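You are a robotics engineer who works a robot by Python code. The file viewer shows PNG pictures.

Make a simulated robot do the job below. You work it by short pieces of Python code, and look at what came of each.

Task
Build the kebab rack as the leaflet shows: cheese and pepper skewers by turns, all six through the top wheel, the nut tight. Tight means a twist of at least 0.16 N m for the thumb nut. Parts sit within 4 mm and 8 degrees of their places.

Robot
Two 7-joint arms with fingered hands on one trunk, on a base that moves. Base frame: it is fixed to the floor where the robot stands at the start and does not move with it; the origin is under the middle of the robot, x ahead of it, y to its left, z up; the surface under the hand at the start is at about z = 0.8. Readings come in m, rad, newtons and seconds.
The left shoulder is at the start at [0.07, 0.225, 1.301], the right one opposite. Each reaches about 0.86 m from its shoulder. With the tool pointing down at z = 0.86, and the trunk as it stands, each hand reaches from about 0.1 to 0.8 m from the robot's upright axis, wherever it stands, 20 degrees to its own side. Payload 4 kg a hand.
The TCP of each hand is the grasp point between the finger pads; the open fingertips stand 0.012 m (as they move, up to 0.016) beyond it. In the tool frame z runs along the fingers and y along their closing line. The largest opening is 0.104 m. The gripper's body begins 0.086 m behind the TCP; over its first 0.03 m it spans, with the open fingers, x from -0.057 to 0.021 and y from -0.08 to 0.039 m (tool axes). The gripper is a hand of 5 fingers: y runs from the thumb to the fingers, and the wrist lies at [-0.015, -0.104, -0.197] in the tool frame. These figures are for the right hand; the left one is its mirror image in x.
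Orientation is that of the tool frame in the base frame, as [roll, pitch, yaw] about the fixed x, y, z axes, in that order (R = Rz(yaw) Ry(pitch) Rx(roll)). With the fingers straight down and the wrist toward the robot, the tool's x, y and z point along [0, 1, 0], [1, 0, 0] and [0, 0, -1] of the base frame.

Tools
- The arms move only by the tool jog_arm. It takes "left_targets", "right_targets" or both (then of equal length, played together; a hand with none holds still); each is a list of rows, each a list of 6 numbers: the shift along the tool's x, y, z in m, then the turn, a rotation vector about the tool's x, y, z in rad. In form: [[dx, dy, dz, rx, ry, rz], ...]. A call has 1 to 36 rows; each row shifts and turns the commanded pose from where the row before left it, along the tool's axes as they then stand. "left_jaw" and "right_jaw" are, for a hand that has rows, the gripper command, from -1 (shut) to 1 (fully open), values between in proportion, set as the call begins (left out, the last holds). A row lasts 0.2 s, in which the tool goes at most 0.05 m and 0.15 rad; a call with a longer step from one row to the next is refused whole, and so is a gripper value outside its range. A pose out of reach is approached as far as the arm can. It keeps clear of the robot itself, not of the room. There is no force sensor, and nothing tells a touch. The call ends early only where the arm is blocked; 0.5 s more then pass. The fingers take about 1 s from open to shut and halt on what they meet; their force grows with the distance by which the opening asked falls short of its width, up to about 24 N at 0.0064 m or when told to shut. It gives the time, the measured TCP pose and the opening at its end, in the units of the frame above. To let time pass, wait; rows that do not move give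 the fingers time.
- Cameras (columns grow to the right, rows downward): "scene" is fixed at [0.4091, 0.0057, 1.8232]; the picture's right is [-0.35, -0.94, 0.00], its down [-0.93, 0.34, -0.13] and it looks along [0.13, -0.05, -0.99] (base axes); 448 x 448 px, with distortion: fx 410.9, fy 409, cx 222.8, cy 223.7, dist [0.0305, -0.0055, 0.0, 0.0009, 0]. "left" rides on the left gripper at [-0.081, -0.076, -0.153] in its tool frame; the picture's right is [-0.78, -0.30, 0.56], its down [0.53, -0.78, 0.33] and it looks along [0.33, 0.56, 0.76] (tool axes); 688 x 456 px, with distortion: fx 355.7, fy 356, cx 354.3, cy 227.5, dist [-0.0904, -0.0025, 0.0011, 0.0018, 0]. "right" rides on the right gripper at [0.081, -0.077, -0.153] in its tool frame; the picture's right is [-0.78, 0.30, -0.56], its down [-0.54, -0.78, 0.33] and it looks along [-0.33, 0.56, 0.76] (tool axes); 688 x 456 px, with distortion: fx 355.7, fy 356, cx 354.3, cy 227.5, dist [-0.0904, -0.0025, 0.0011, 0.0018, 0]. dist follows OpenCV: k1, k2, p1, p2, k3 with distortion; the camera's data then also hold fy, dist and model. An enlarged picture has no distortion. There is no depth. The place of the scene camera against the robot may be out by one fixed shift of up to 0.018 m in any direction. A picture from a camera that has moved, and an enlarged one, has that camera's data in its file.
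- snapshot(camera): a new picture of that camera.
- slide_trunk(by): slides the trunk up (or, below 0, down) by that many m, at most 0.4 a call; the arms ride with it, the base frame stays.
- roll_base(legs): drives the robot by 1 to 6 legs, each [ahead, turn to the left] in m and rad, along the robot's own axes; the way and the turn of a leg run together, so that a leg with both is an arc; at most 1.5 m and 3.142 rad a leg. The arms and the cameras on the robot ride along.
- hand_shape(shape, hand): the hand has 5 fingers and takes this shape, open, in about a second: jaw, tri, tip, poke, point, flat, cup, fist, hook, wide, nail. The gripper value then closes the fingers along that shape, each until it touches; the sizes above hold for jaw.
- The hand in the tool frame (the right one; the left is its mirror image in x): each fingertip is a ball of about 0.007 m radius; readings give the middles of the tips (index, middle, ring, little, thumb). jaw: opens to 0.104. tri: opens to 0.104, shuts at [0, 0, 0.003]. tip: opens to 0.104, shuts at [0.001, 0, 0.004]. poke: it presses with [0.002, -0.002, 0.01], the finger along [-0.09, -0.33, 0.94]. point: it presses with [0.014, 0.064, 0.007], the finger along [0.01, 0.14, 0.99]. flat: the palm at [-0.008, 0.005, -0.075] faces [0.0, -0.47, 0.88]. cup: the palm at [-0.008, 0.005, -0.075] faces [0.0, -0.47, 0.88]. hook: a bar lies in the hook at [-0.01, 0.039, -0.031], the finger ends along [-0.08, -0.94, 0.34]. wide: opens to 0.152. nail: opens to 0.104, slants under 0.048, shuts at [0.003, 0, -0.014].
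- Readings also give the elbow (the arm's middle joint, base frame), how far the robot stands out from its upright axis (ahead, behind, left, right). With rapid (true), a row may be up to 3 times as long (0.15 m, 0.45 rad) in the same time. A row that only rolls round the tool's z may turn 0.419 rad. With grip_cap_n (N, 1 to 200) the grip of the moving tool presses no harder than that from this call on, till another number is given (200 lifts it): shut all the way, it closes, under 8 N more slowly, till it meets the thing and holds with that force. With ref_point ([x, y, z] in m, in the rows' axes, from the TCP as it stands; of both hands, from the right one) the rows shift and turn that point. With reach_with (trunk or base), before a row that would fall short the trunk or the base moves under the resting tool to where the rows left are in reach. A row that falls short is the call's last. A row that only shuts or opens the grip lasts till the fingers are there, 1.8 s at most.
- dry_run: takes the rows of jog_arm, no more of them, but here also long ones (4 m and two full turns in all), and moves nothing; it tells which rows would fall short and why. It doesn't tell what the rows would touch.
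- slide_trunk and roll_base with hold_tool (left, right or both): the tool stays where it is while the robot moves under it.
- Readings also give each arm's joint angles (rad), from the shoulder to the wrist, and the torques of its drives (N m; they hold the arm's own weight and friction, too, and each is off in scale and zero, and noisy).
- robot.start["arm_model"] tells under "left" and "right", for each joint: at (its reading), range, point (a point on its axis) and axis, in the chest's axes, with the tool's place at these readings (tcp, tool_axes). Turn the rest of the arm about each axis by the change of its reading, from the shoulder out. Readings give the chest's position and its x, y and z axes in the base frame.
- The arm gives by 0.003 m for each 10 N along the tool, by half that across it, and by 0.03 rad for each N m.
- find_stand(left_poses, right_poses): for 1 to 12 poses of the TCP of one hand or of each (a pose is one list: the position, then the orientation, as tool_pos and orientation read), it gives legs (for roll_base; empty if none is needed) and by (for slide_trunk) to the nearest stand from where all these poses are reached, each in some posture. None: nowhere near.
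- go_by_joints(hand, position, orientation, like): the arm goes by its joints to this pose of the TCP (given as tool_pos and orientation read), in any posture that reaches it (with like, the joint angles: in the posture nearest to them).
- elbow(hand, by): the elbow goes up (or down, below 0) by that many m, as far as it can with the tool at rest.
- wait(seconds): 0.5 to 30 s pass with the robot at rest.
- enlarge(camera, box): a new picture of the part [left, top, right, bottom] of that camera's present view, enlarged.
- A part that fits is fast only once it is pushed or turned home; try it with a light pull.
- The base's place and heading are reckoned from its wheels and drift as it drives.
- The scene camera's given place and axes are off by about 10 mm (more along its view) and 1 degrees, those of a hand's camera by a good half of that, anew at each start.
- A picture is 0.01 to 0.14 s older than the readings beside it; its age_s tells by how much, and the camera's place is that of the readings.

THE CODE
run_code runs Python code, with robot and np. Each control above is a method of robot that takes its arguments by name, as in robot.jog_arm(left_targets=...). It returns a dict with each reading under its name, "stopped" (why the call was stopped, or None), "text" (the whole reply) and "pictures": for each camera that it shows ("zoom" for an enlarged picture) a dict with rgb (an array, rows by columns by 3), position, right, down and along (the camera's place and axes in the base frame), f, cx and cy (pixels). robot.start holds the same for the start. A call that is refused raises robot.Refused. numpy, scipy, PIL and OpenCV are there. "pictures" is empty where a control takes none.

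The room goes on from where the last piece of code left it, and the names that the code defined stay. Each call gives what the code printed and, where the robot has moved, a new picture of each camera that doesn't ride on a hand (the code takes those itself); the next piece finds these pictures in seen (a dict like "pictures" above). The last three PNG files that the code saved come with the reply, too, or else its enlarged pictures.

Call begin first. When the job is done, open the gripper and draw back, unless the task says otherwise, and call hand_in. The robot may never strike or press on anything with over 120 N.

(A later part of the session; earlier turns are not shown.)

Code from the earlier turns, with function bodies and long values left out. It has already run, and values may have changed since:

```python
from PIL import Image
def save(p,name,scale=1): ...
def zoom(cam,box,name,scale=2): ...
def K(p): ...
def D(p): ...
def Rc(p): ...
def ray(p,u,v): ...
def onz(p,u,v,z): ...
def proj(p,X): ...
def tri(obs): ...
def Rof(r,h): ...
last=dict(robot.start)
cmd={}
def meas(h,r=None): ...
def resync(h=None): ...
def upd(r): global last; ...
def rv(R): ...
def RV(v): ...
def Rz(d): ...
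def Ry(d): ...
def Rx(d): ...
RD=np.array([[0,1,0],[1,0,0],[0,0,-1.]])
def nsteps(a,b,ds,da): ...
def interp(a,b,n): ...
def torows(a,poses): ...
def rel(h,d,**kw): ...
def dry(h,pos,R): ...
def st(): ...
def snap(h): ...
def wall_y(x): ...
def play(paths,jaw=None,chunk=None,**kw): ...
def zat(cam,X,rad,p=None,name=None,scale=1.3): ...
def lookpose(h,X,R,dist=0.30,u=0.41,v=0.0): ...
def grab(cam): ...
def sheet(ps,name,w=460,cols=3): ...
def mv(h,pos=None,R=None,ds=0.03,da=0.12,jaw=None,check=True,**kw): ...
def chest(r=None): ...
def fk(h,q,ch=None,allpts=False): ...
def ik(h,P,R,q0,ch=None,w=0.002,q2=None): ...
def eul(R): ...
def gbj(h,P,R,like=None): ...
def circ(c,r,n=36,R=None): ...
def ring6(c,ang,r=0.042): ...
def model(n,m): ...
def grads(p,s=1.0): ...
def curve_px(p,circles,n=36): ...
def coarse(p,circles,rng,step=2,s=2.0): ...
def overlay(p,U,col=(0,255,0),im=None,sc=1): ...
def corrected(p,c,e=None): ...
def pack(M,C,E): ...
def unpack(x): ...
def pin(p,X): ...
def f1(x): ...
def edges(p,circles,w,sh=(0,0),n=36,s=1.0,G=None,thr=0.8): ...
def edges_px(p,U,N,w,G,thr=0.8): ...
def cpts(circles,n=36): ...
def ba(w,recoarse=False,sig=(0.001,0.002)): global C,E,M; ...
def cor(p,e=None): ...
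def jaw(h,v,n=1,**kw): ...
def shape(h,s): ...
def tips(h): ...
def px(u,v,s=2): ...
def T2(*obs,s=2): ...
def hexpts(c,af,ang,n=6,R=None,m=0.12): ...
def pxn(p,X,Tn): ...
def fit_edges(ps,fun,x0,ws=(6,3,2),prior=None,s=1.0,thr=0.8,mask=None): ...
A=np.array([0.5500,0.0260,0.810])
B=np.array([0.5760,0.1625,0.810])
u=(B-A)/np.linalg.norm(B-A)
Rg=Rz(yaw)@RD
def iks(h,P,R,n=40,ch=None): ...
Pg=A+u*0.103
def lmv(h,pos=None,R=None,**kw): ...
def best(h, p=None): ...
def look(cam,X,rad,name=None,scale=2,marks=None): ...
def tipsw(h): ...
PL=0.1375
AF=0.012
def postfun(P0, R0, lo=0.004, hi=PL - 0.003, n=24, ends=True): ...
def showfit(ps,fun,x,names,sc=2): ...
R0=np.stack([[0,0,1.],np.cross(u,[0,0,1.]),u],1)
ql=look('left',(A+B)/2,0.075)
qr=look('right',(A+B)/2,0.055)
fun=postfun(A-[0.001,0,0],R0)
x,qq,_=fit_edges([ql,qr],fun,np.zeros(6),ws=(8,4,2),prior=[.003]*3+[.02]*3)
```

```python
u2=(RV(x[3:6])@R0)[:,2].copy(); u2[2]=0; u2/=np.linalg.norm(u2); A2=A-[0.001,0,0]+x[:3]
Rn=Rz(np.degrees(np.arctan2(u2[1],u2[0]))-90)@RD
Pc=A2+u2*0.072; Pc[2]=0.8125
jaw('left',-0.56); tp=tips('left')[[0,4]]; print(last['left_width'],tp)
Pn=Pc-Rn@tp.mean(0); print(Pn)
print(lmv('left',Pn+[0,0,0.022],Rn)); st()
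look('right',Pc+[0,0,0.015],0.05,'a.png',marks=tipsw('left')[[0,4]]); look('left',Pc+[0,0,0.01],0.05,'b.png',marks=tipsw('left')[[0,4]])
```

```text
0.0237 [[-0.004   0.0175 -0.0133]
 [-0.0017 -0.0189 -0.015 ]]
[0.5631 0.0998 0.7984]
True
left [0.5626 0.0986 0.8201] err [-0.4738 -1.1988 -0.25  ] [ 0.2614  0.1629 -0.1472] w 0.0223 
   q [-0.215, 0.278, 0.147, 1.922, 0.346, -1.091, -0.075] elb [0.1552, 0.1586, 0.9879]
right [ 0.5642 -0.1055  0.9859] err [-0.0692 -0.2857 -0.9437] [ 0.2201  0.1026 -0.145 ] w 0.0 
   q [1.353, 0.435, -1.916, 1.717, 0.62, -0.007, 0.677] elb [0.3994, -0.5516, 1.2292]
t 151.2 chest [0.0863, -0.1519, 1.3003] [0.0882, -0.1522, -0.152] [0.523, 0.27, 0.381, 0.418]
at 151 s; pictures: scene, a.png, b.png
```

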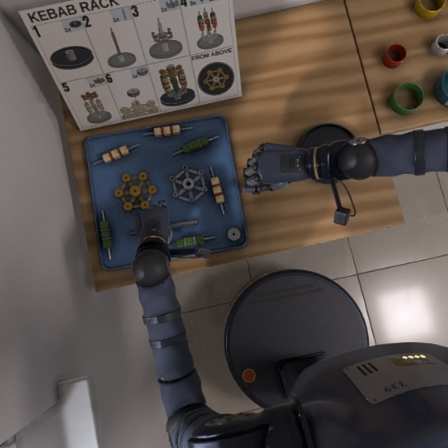

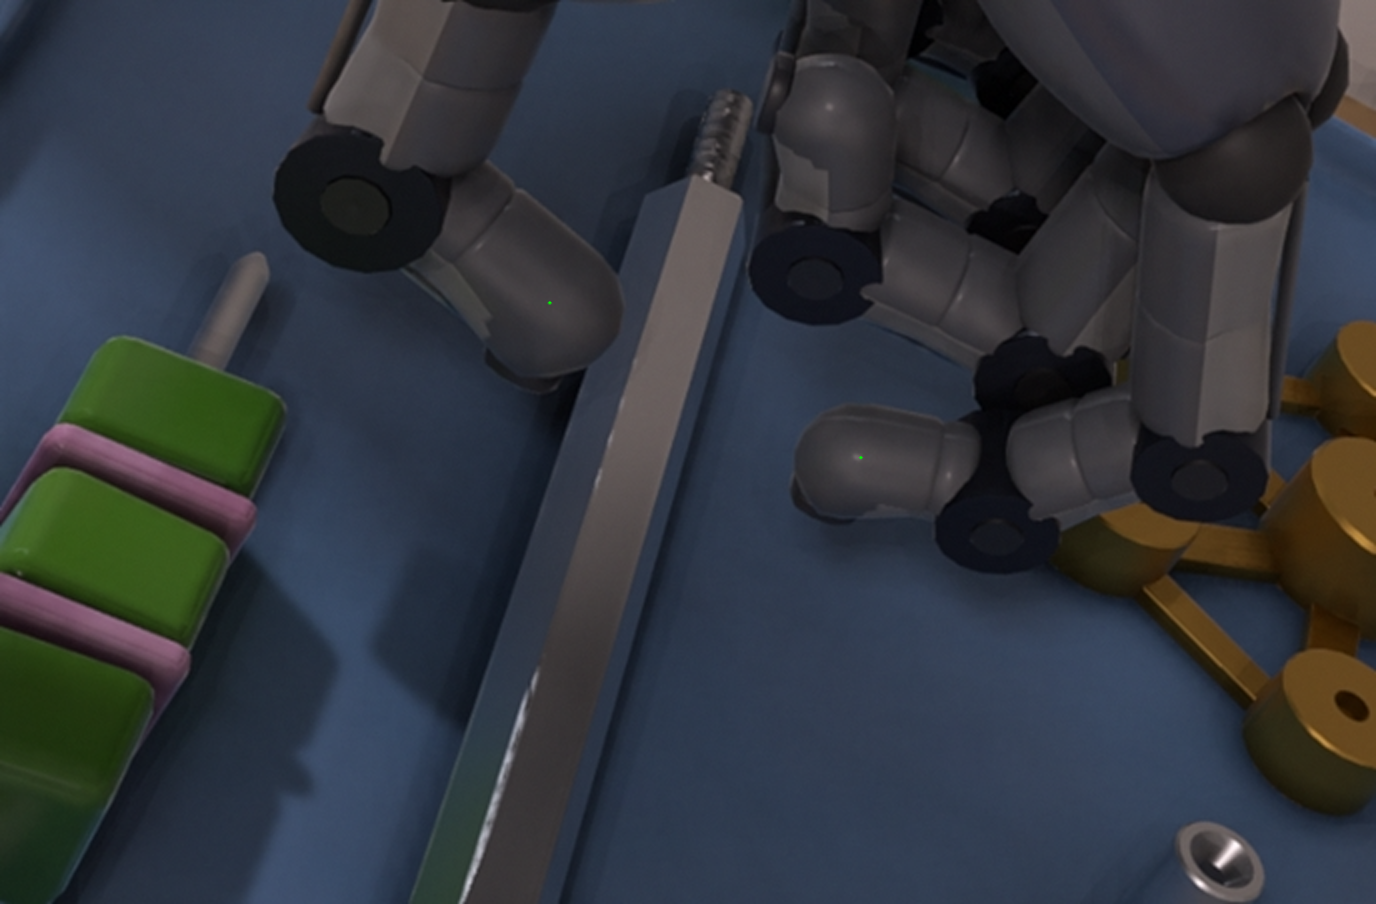

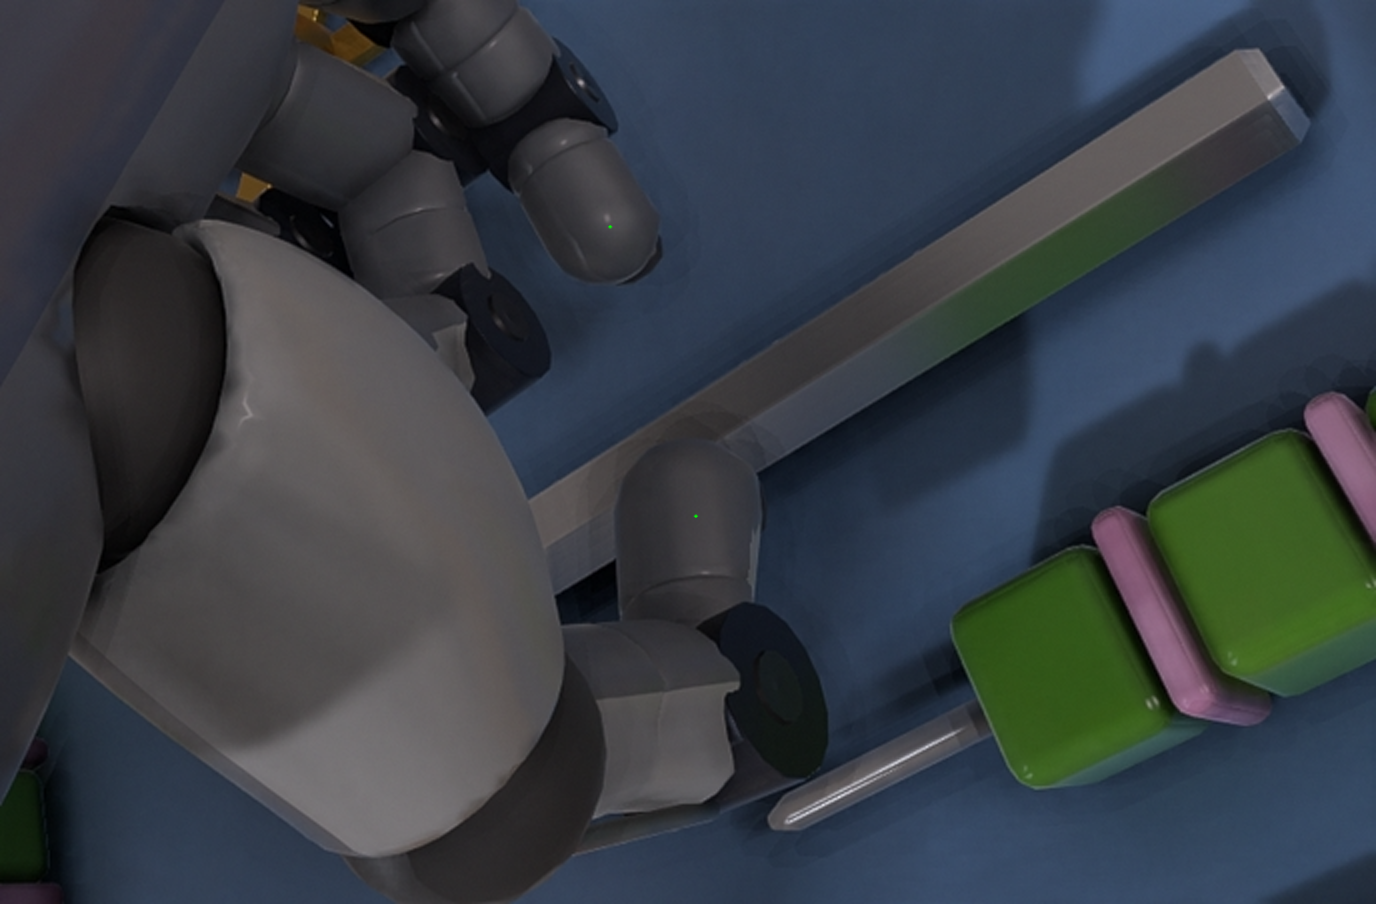

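```python
jaw('left',-0.64); print(last['left_width'],tips('left')[[0,4]])
lmv('left',Pn+[0.0005,0,0.004],Rn,ds=0.008); print(meas('left')[0],last['left_joint torques'])
rel('left',[0,0,-0.004]); print(meas('left')[0],last['left_joint torques'],tipsw('left')[[0,4]])
look('right',Pc,0.04,'a.png')
rel('left',[0,0,-0.0015]); print(meas('left')[0],last['left_joint torques'],tipsw('left')[[0,4]])
jaw('left',-1,grip_cap_n=5); print(last['left_width'],tips('left')[[0,4]],meas('left')[0])
look('right',Pc,0.04,'b.png')
```

```text
0.0184 [[-0.0029  0.014  -0.0165]
 [-0.0031 -0.0138 -0.0169]]
[0.5634 0.0989 0.8034] [5.25, 4.04, 2.15, 7.29, 0.08, 0.83, 0.05]
[0.5637 0.0993 0.7992] [4.59, 3.91, 2.12, 7.53, 0.08, 0.81, 0.08] [[0.5795 0.0937 0.8135]
 [0.5454 0.1006 0.8143]]
[0.5637 0.0984 0.7984] [5.21, 4.01, 2.29, 7.26, 0.13, 0.8, 0.08] [[0.5795 0.0928 0.8127]
 [0.5454 0.0997 0.8135]]
0.0099 [[-0.0043  0.01   -0.0143]
 [-0.0029 -0.014  -0.0166]] [0.5635 0.0986 0.7988]
at 156 s; pictures: scene, a.png, b.png
```

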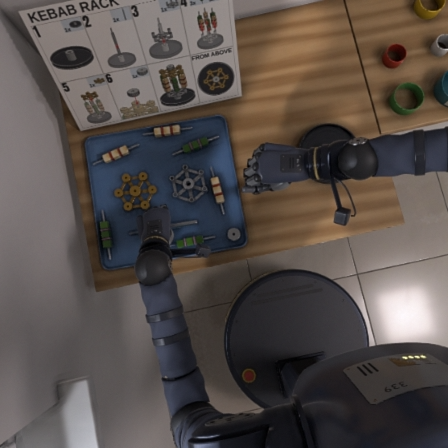

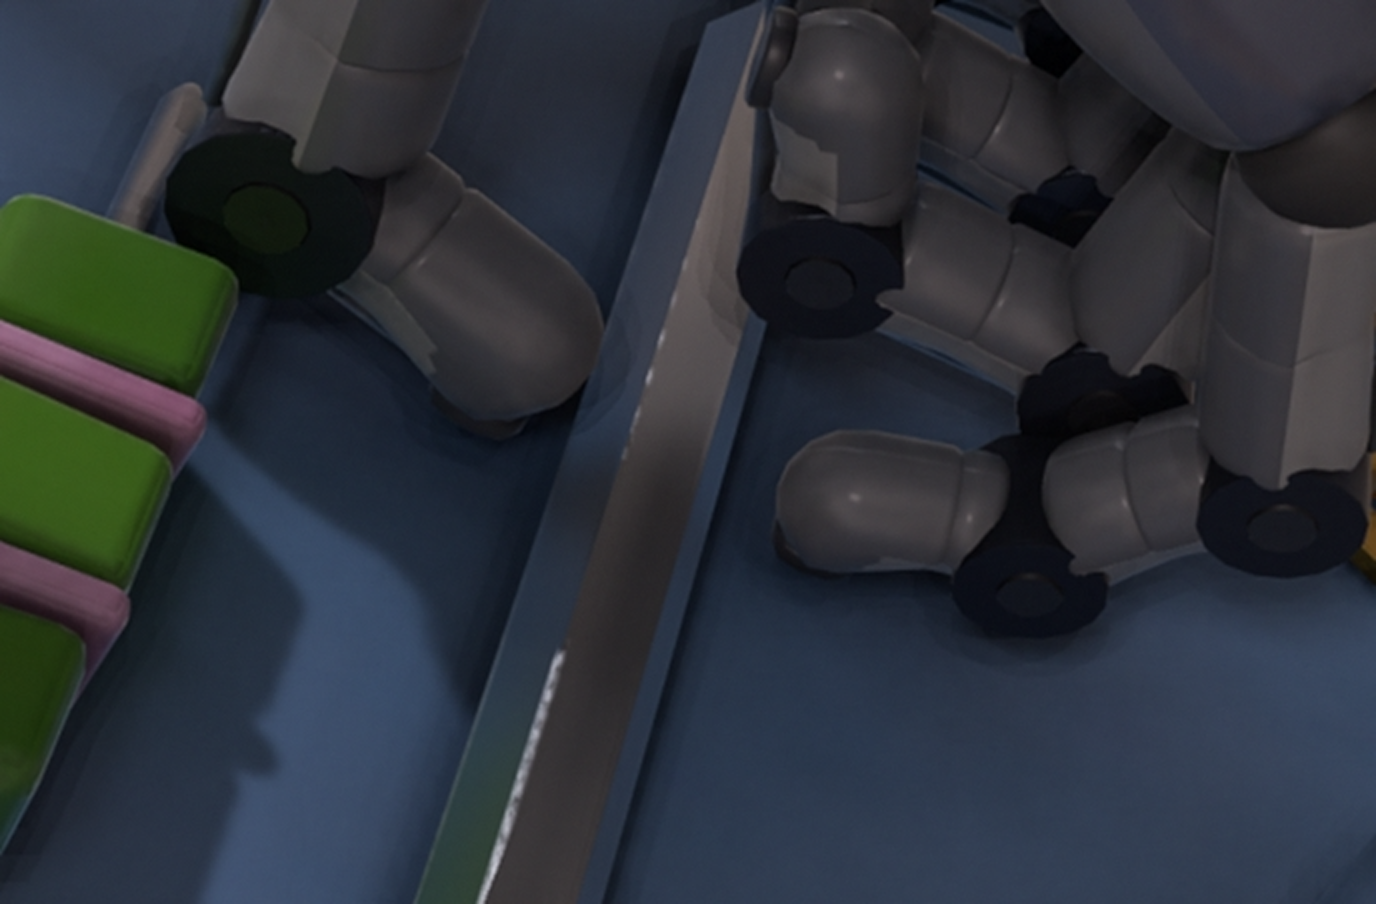

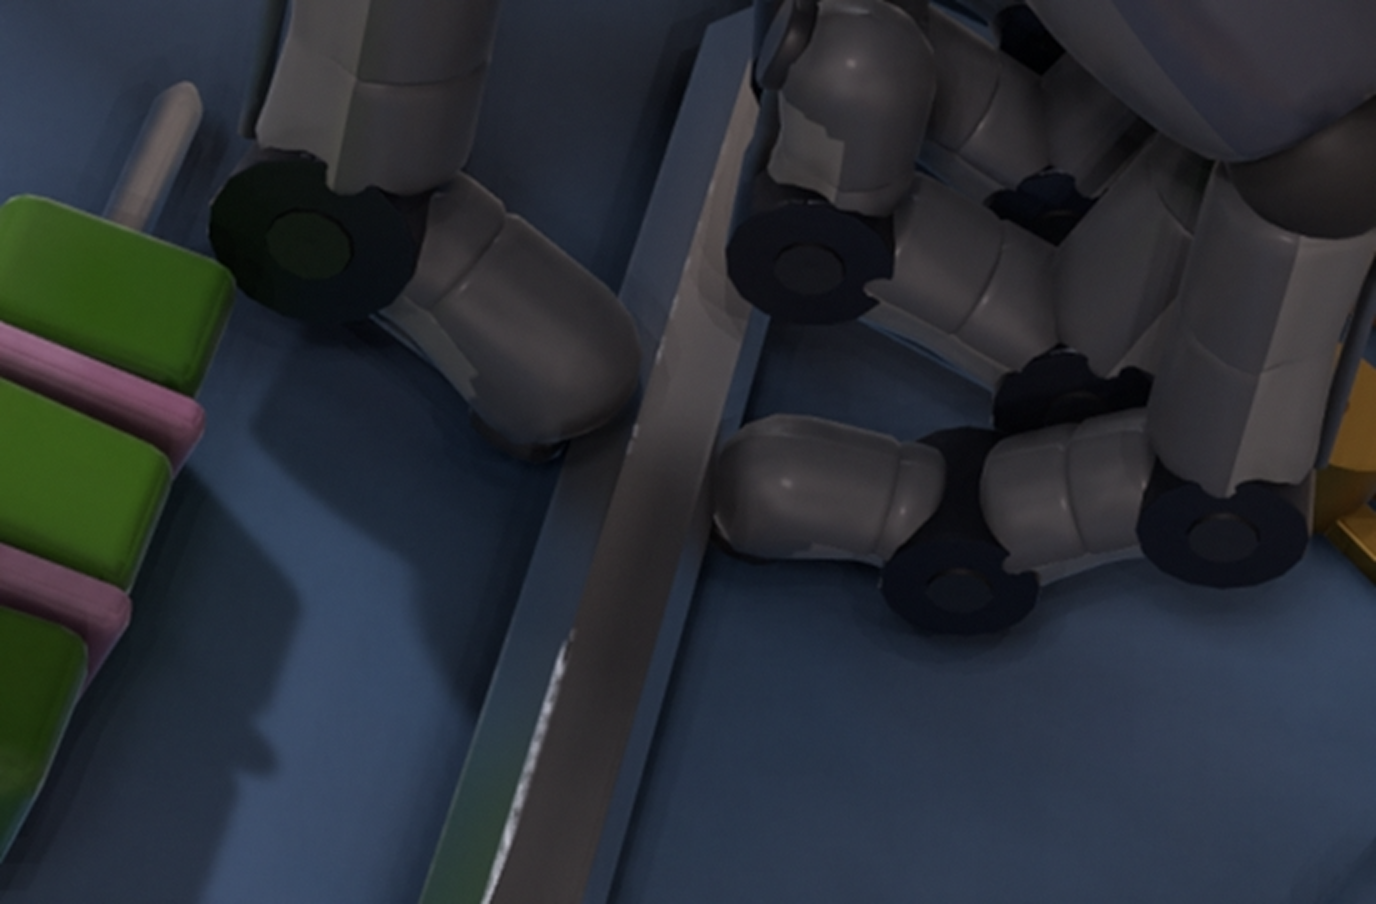

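```python
jaw('left',-0.62); print(last['left_width'],tips('left')[[0,4]])
for i in range(5):
    rel('left',[0,0,-0.001]); t=last['left_joint torques']; print(cmd['left'][0][2].round(4),meas('left')[0],t,tipsw('left')[[0,4],2])
    if t[3]<6.3: break
look('right',Pc,0.04,'a.png')
jaw('left',-1,grip_cap_n=5); print(last['left_width'],tips('left')[[0,4]],meas('left')[0],last['left_joint torques'])
look('right',Pc,0.04,'b.png')
```

```text
0.0202 [[-0.0027  0.017  -0.0147]
 [-0.003  -0.0177 -0.0158]]
0.7959 [0.5636 0.0994 0.7964] [4.52, 4.41, 2.23, 7.35, 0.15, 0.92, 0.07] [0.8111 0.8122]
0.7949 [0.5639 0.0993 0.7967] [4.31, 3.82, 1.88, 6.42, 0.16, 0.58, 0.04] [0.8114 0.8125]
0.7939 [0.564  0.0993 0.7968] [2.14, 4.44, 1.44, 6.18, 0.02, 0.12, 0.02] [0.8115 0.8123]
0.0137 [[-0.0036  0.0111 -0.0133]
 [-0.0032 -0.016  -0.0146]] [0.5643 0.0994 0.7969] [2.68, 3.93, 0.98, 4.96, 0.04, -0.09, 0.03]
at 159 s; pictures: scene, a.png, b.png
```

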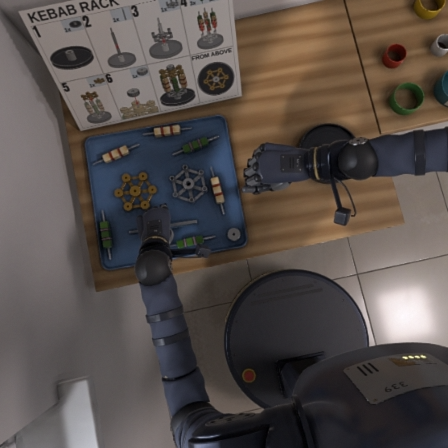

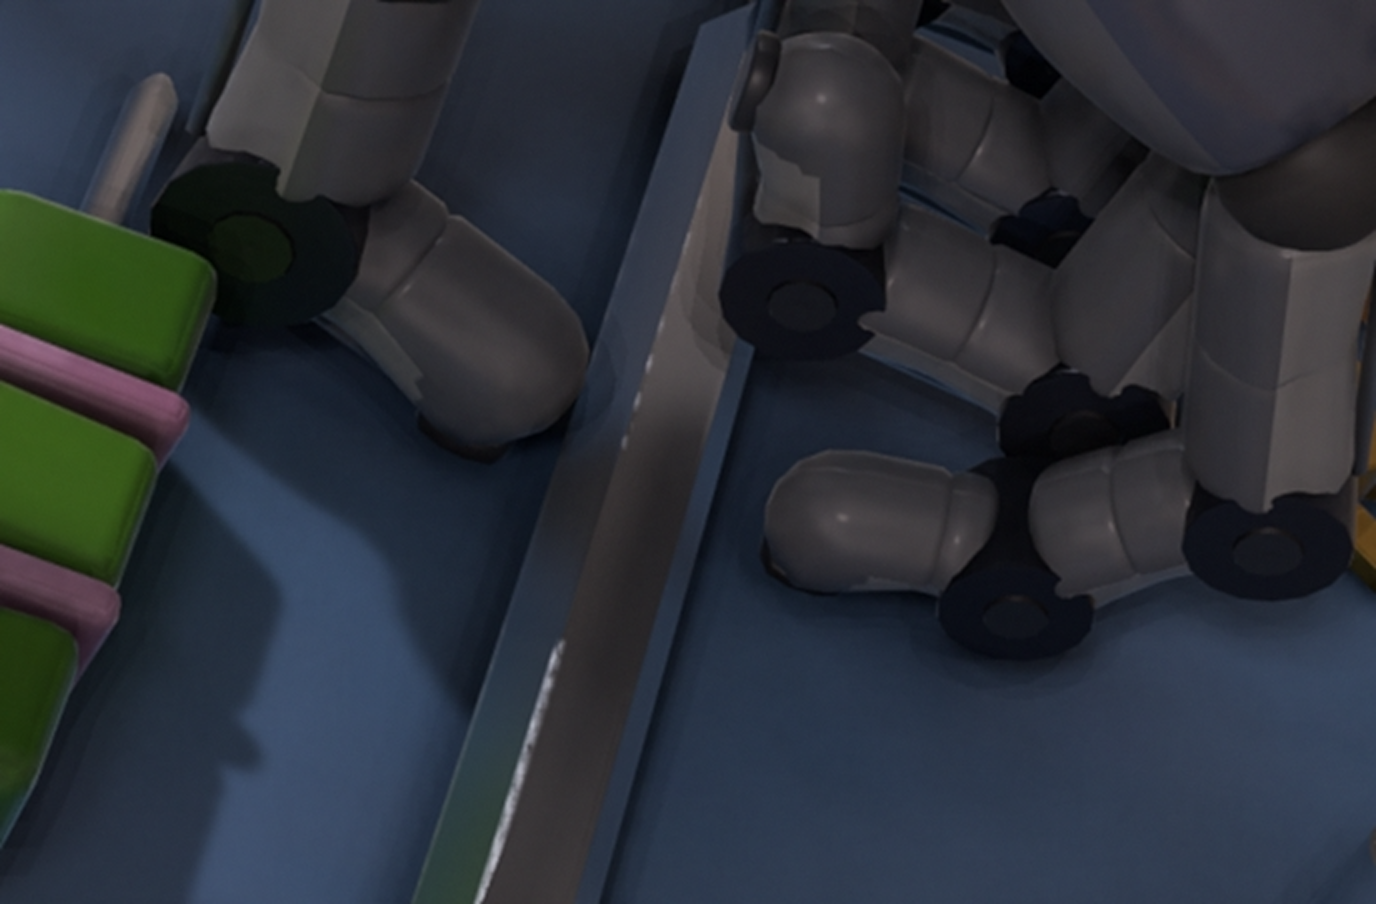

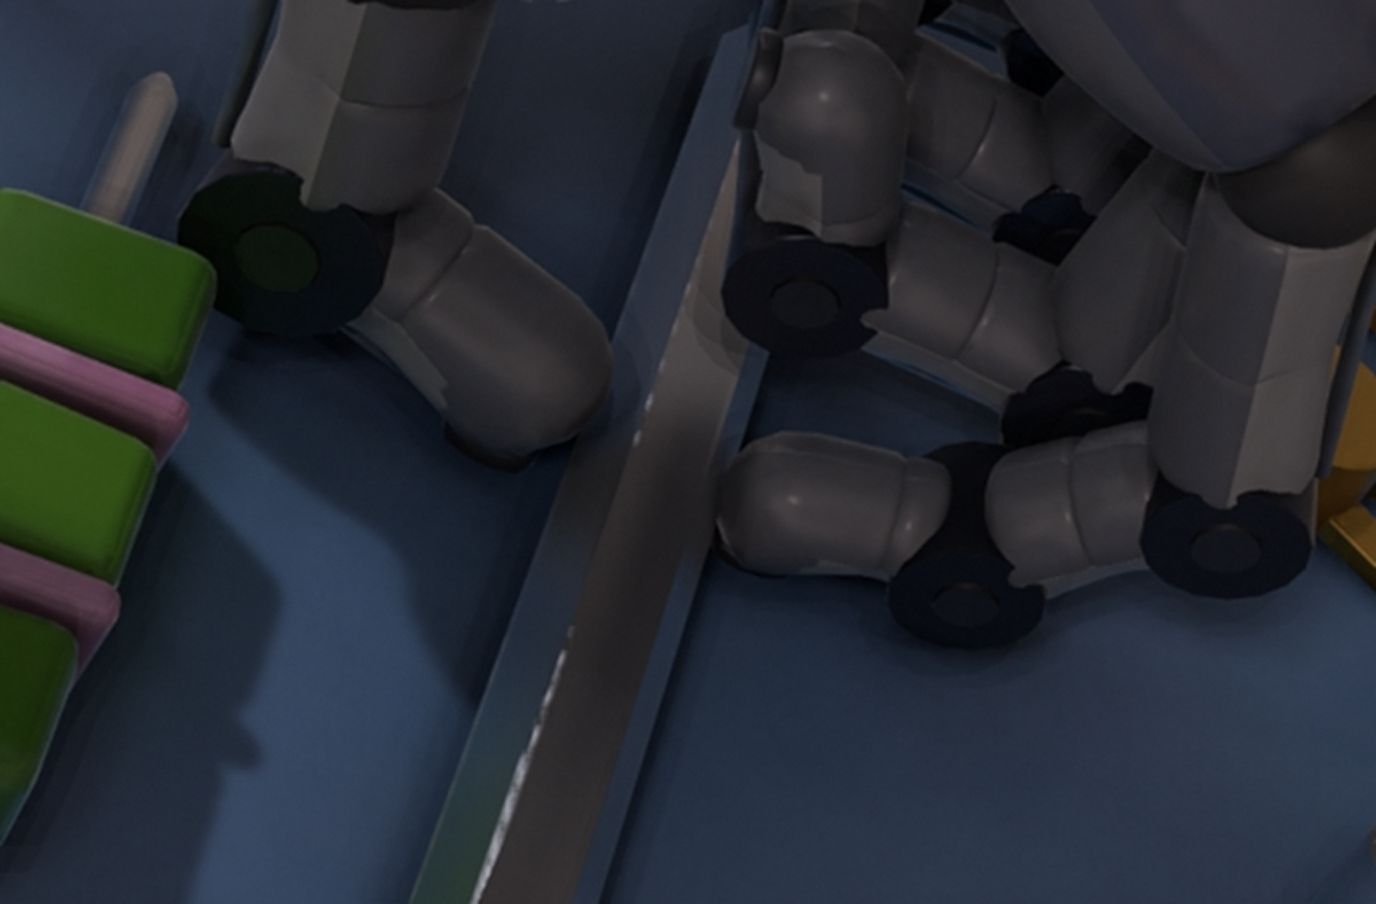

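```python
rel('left',[0,0,0.003]); print(last['left_width'],tips('left')[[0,4]],meas('left')[0])
rel('left',[0,0,0.004],ds=0.002); print(last['left_width'],tips('left')[[0,4]],meas('left')[0])
look('right',Pc,0.04,'a.png')
rel('left',[0,0,0.012],ds=0.004); print(last['left_width'],tips('left')[[0,4]],meas('left')[0])
look('right',Pc+[0,-0.02,0.01],0.07,'b.png')
```

```text
0.0106 [[-0.0038  0.0111 -0.0152]
 [-0.0023 -0.0142 -0.0157]] [0.5631 0.0987 0.7987]
0.0077 [[-0.0039  0.0104 -0.0145]
 [-0.0027 -0.0128 -0.0148]] [0.563  0.0984 0.8022]
0.0076 [[-0.0039  0.0104 -0.0145]
 [-0.0027 -0.0128 -0.0148]] [0.5637 0.0999 0.8137]
at 162 s; pictures: scene, a.png, b.png
```

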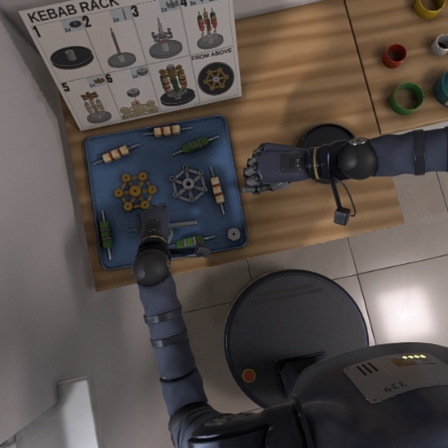

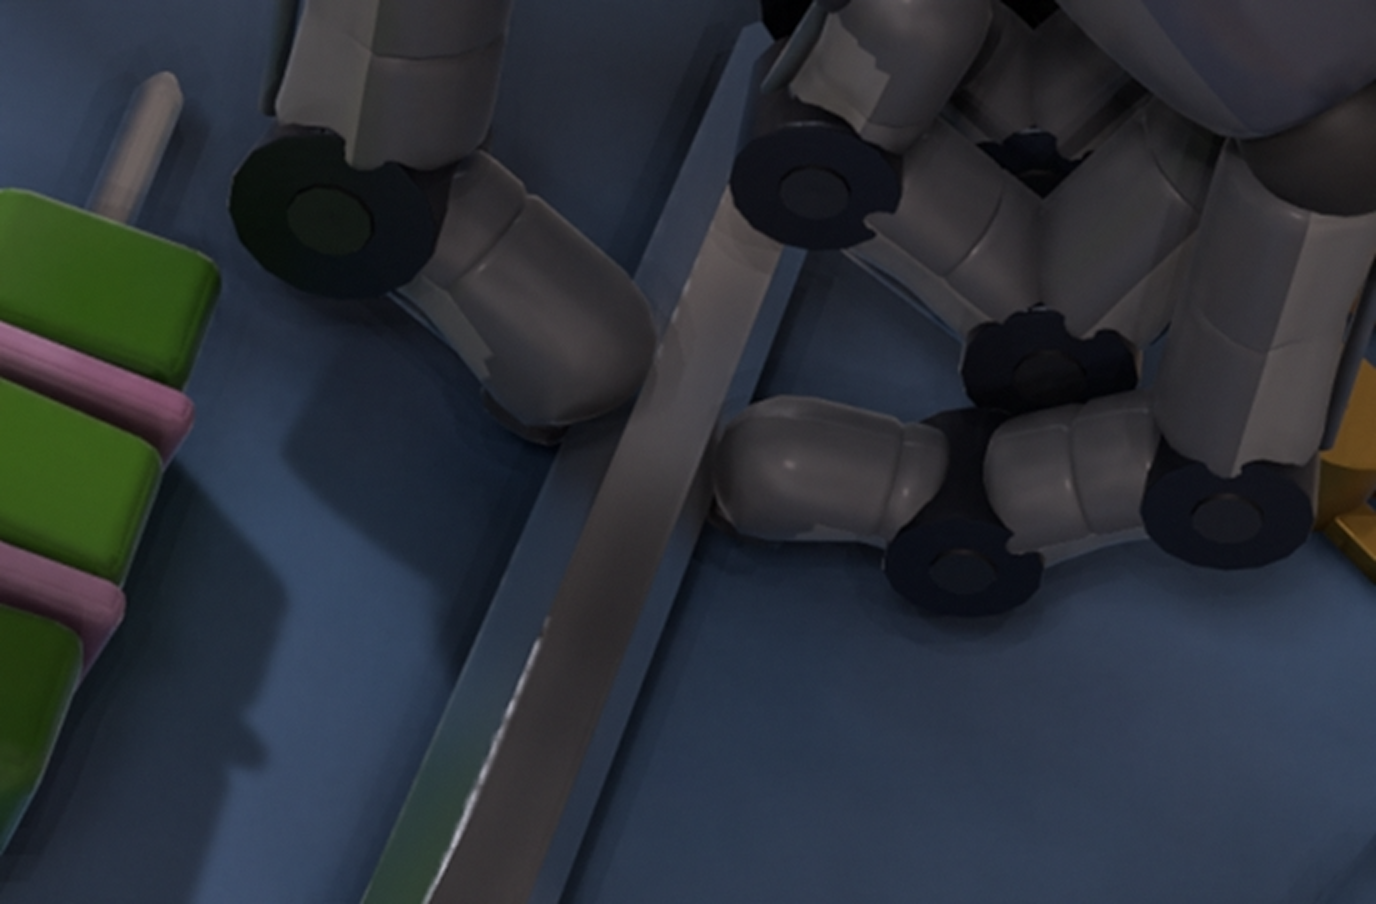

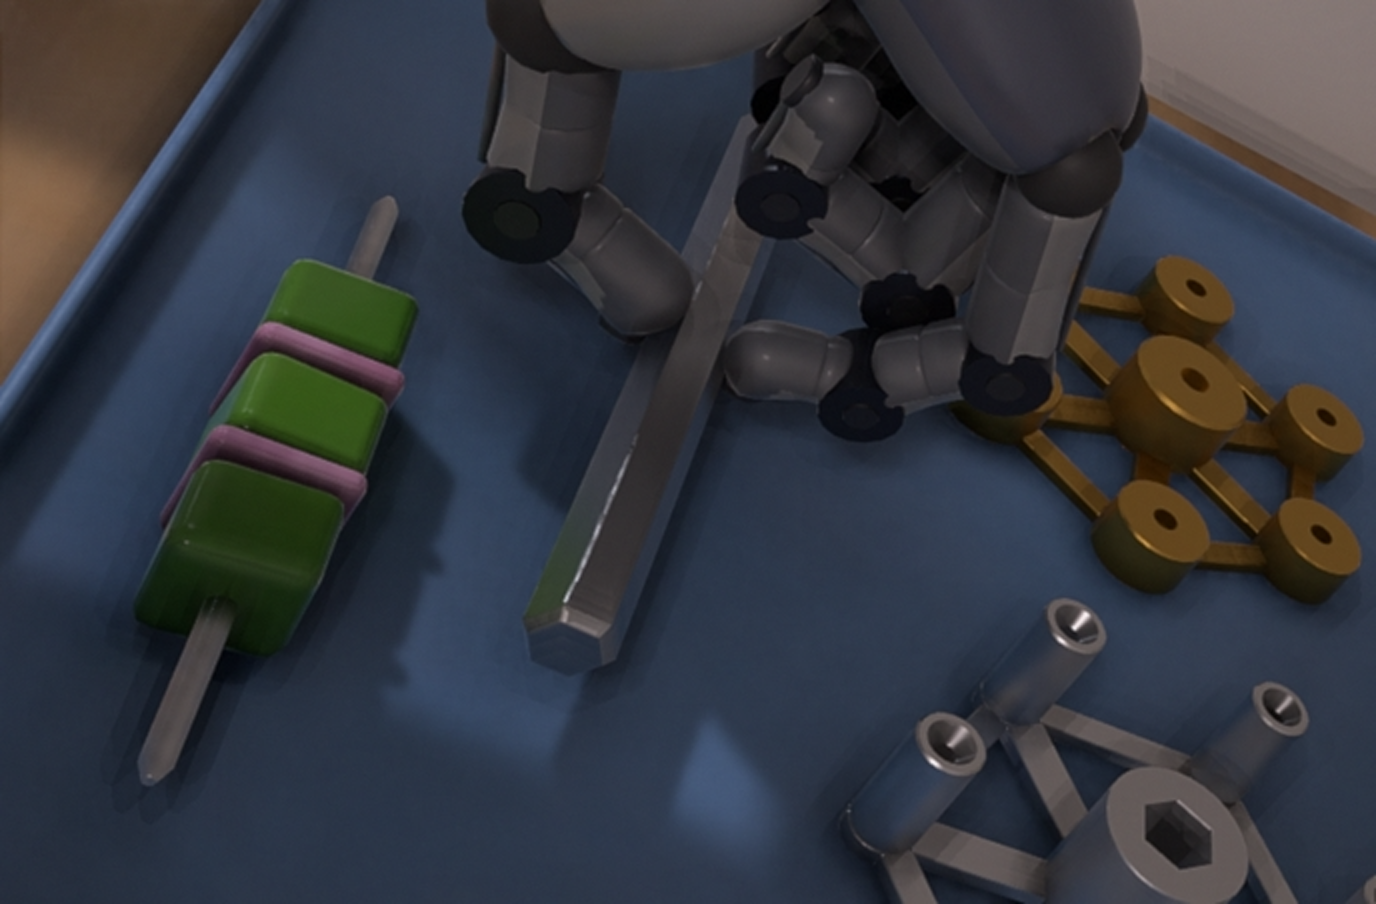

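```python
RIM=np.array([0.53,-0.085,0.812])
R=Rz(62)@RD@Rx(-35); P=lookpose('right',RIM,R,0.42); print(P)
print(mv('right',P,R)); st()
qr=look('right',RIM,0.06,'a.png'); qs=look('scene',RIM,0.08,'b.png')
```

```text
[ 0.4985 -0.3045  0.9484]
True
left [0.5639 0.1    0.8134] err [0.3262 0.2012 0.55  ] [ 0.1386  0.1265 -0.0901] w 0.0072 
   q [-0.211, 0.267, 0.148, 1.899, 0.34, -1.072, -0.084] elb [0.1564, 0.1541, 0.9868]
right [ 0.4987 -0.3049  0.9472] err [ 0.2311 -0.4255 -1.2436] [-0.0407 -0.0433  0.063 ] w 0.0 
   q [1.157, 1.033, -1.911, 1.913, 0.464, 0.286, 0.536] elb [0.2475, -0.6809, 1.219]
t 163.9 chest [0.0869, -0.1526, 1.3011] [0.0882, -0.1522, -0.152] [0.489, 0.27, 0.382, 0.573]
at 164 s; pictures: scene, a.png, b.png
```

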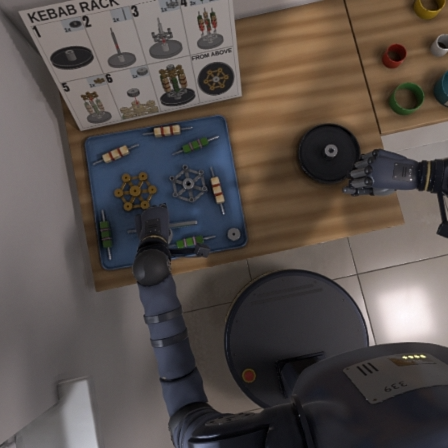

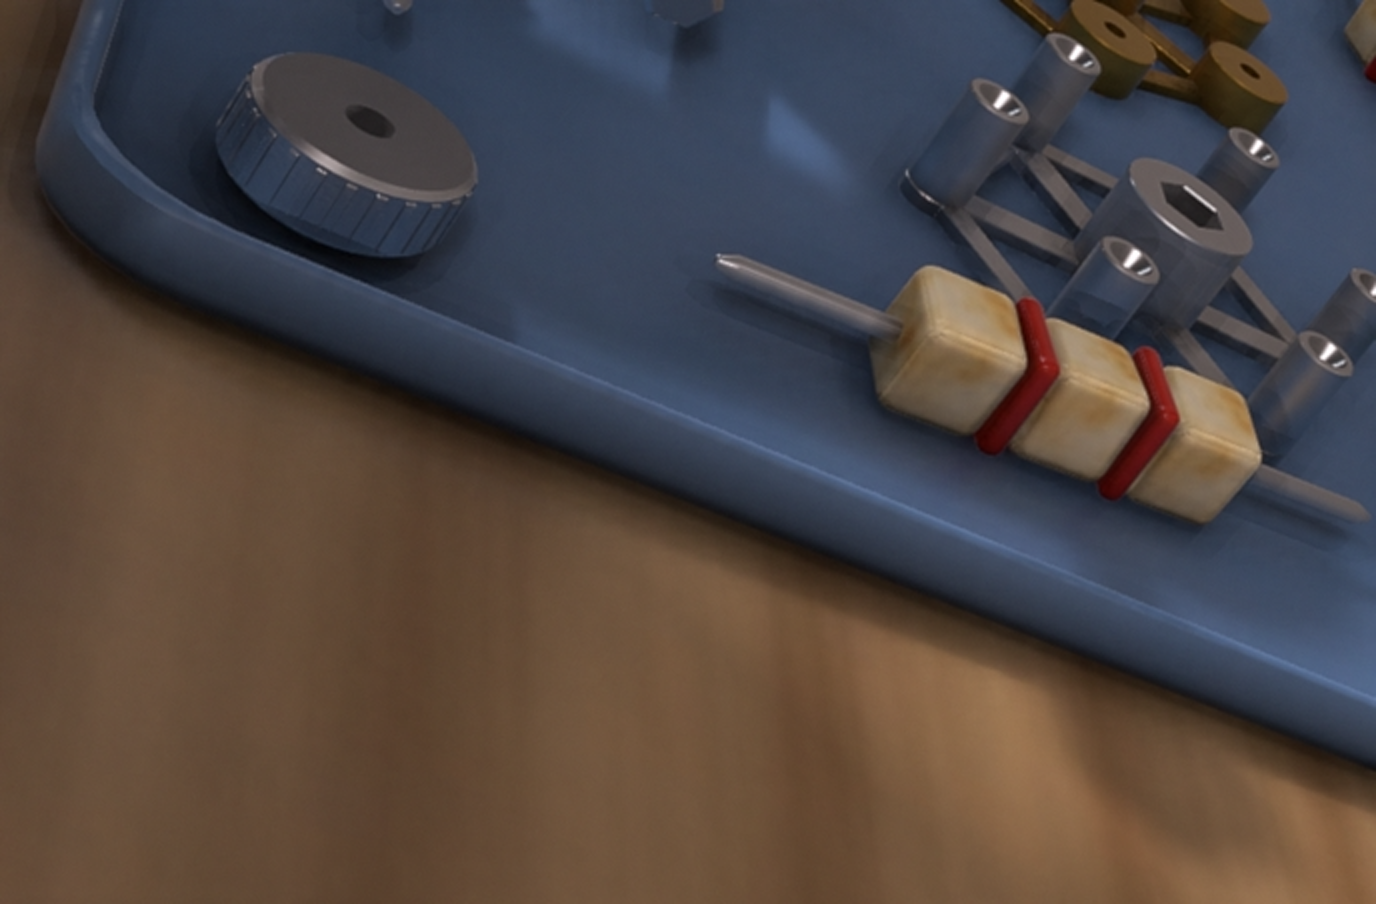

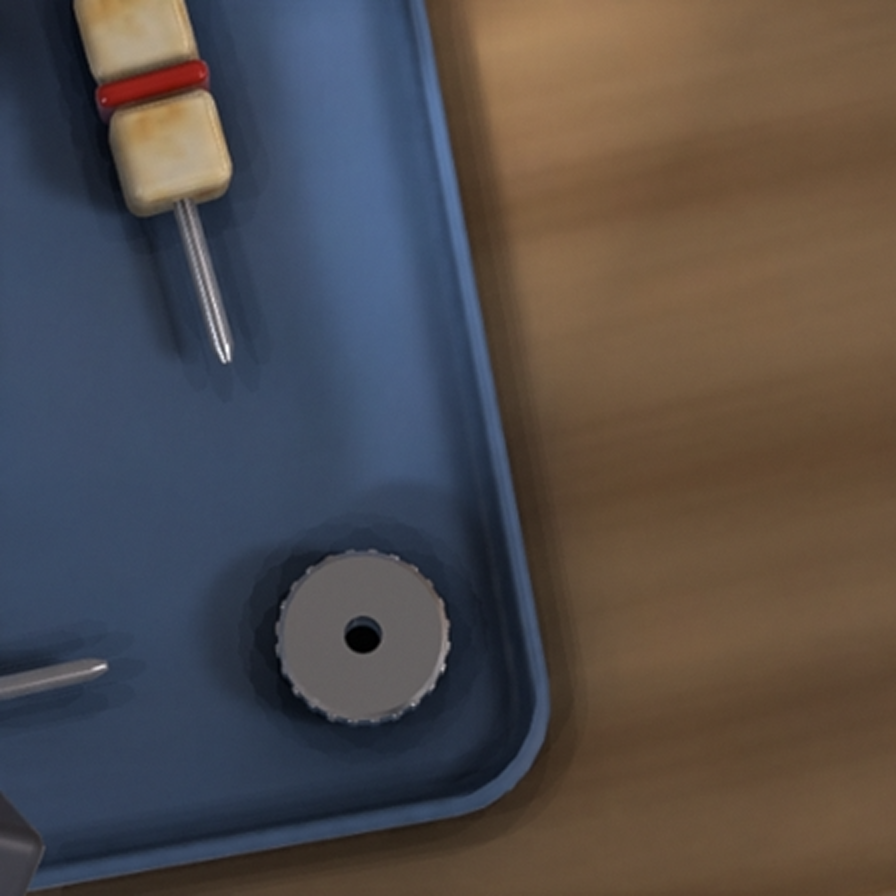

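```python
def line_plane(p,a,b):
    o,d1=ray(p,*px(*a)); o,d2=ray(p,*px(*b)); n=np.cross(d1,d2); return o,n/np.linalg.norm(n)
def hit(p,uv,pl):
    o,d=ray(p,*px(*uv)); return o+d*((pl[0]-o)@pl[1])/(d@pl[1])
pl=line_plane(qs,(420,0),(536,690)); print(hit(qr,(500,342),pl),hit(qr,(1200,618),pl))
pl=line_plane(qs,(428,0),(547,690)); print(hit(qr,(500,425),pl),hit(qr,(1200,703),pl))
print('c3 near tip',T2((qr,716,259),(qs,226,362)), 'nut',T2((qr,370,120),(qs,363,635)))
print(lmv('left',cmd['left'][0]+[0,0,0.022],ds=0.006),last['left_width'])
P,R=best('left'); c=P+R@np.array([-0.003,-0.001,-0.012])
ql=look('left',c-R[:,0]*0.03,0.06); qr=look('right',c,0.06)
R0=RV([0,0,-0.09])@np.stack([[0,0,1.],np.cross(R[:,0],[0,0,1.]),R[:,0]],1); P0=c-R0[:,2]*0.072
fun=postfun(P0,R0,hi=0.06)
x,qq,_=fit_edges([ql,qr],fun,np.zeros(6),ws=(12,8,4,2),prior=[.003]*3+[.1]*3); print(x,qq)
showfit([ql,qr],fun,x,['a.png','b.png'])
```

```text
[ 0.5041 -0.0815  0.8144] [ 0.6104 -0.1016  0.817 ]
[ 0.5089 -0.0849  0.8039] [ 0.6183 -0.1052  0.804 ]
c3 near tip (array([ 0.5428, -0.0429,  0.8148]), array([0.72, 0.72])) nut (array([ 0.4878, -0.0489,  0.821 ]), array([0.71, 0.71]))
True 0.0072
[-0.0006 -0.0015  0.0002  0.0214 -0.0342  0.0567] (110, 0.18761397466232516, 0.8181818181818182)
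at 165 s; pictures: scene, a.png, b.png
```

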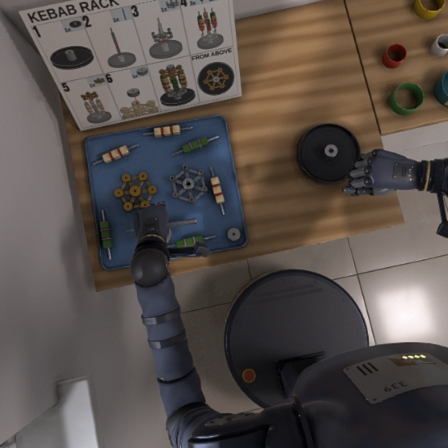

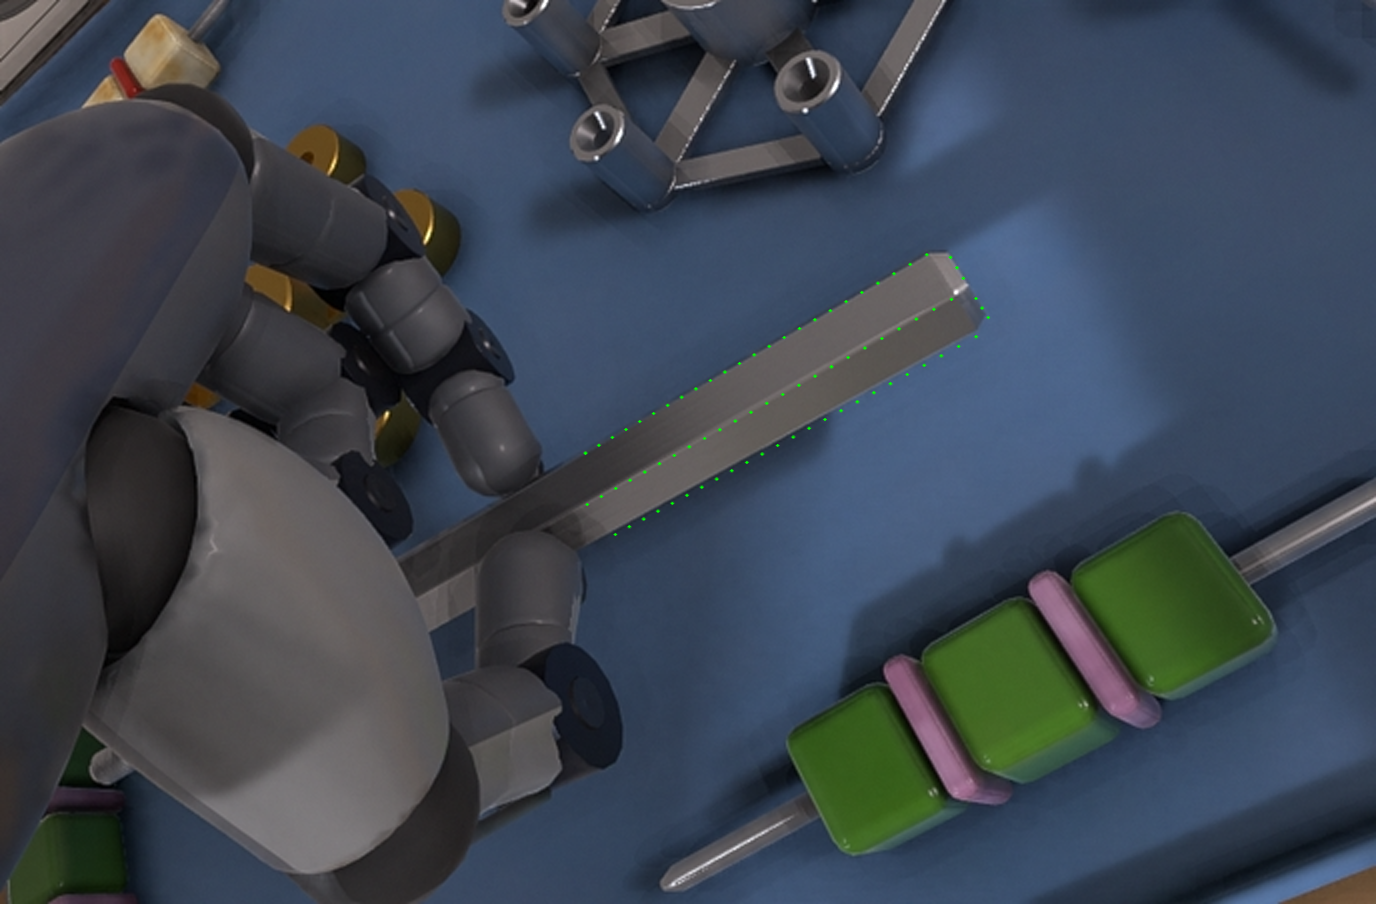

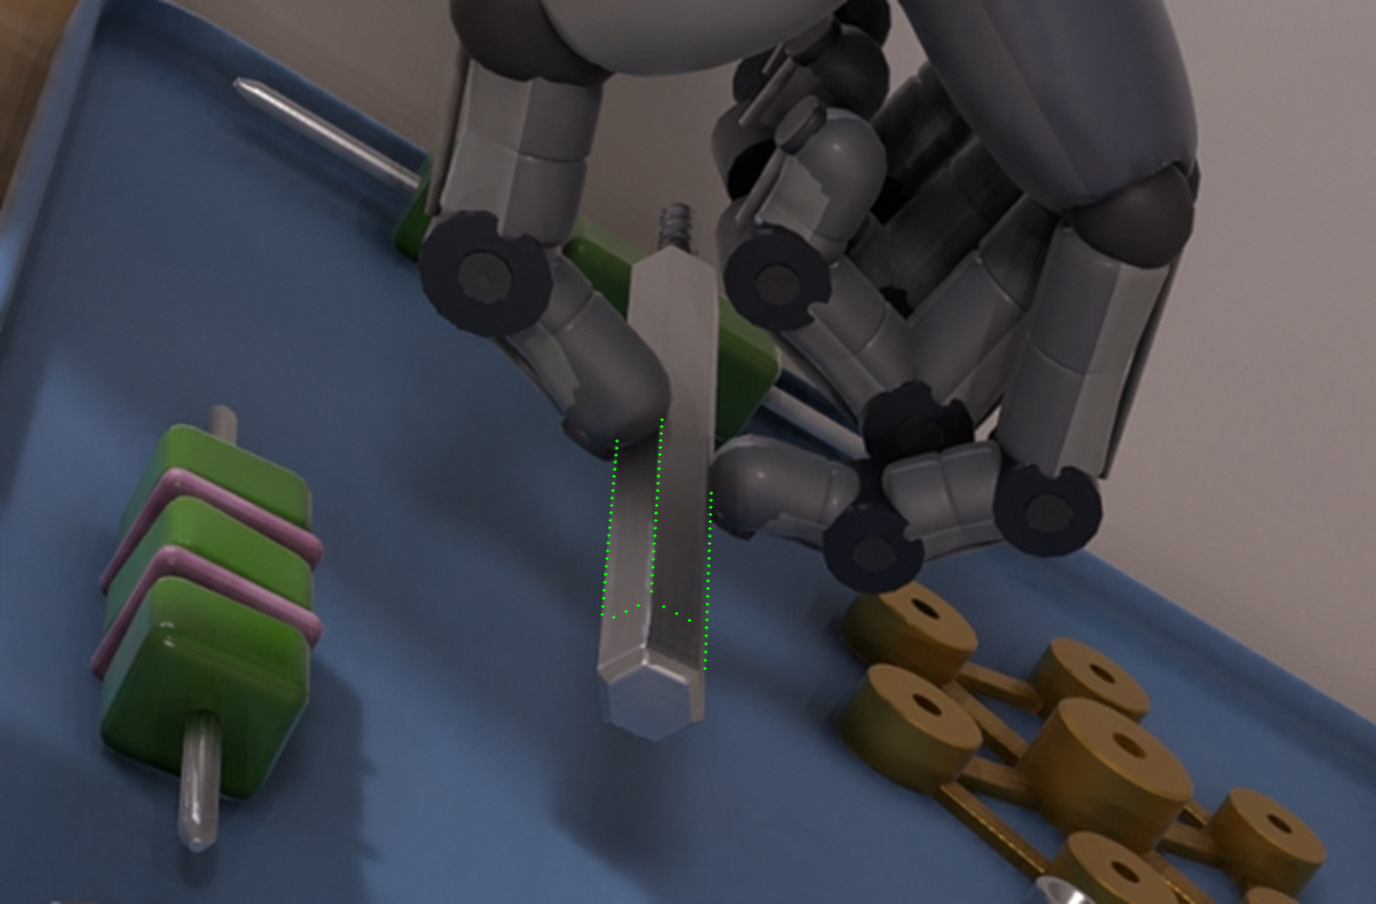

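```python
e1=T2((ql,951,295),(qr,644,650)); e2=T2((ql,96,766),(qr,676,207)); print(e1,e2)
P,R=best('left')
a=e1[0]+np.array([0.0035*R[:,1][0],0.0035*R[:,1][1],-0.006]); b=e2[0]; d=(b-a)/np.linalg.norm(b-a); print(d,np.linalg.norm(b-a),np.degrees(np.arcsin(d[2])),np.degrees(np.arctan2(d[1],d[0])))
xx=np.array([0,0,1.])-d*d[2]; xx/=np.linalg.norm(xx)
R0=np.stack([xx,np.cross(d,xx),d],1); P0=a-d*0.0015
fun=postfun(P0,R0,hi=0.06)
x,qq,_=fit_edges([ql,qr],fun,np.zeros(6),ws=(6,4,2),prior=[.003]*3+[.1]*3); print(x,qq)
Pp=P0+x[:3]; Rp=RV(x[3:])@R0; print(Pp,Rp); inL=(R.T@(Pp-P),R.T@Rp); print(inL)
showfit([ql,qr],fun,x,['a.png','b.png'],1)
```

```text
(array([0.5438, 0.0303, 0.8463]), array([0.49, 0.49])) (array([0.5782, 0.1905, 0.8526]), array([1.12, 1.12]))
[0.1881 0.9793 0.0749] 0.16425122236773196 4.296759296310447 79.12630035643804
[ 0.0009  0.0005 -0.0007  0.1063 -0.0768  0.063 ] (118, 0.3448462110638318, 0.7966101694915254)
[0.5479 0.0287 0.8395] [[-0.0821  0.9898  0.1163]
 [-0.1819 -0.1296  0.9747]
 [ 0.9799  0.0589  0.1907]]
(array([-0.0731, -0.0033, -0.0041]), array([[-0.1888,  0.0432,  0.9811],
       [-0.0515,  0.9972, -0.0538],
       [-0.9807, -0.0607, -0.186 ]]))
at 165 s; pictures: a.png, b.png
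```

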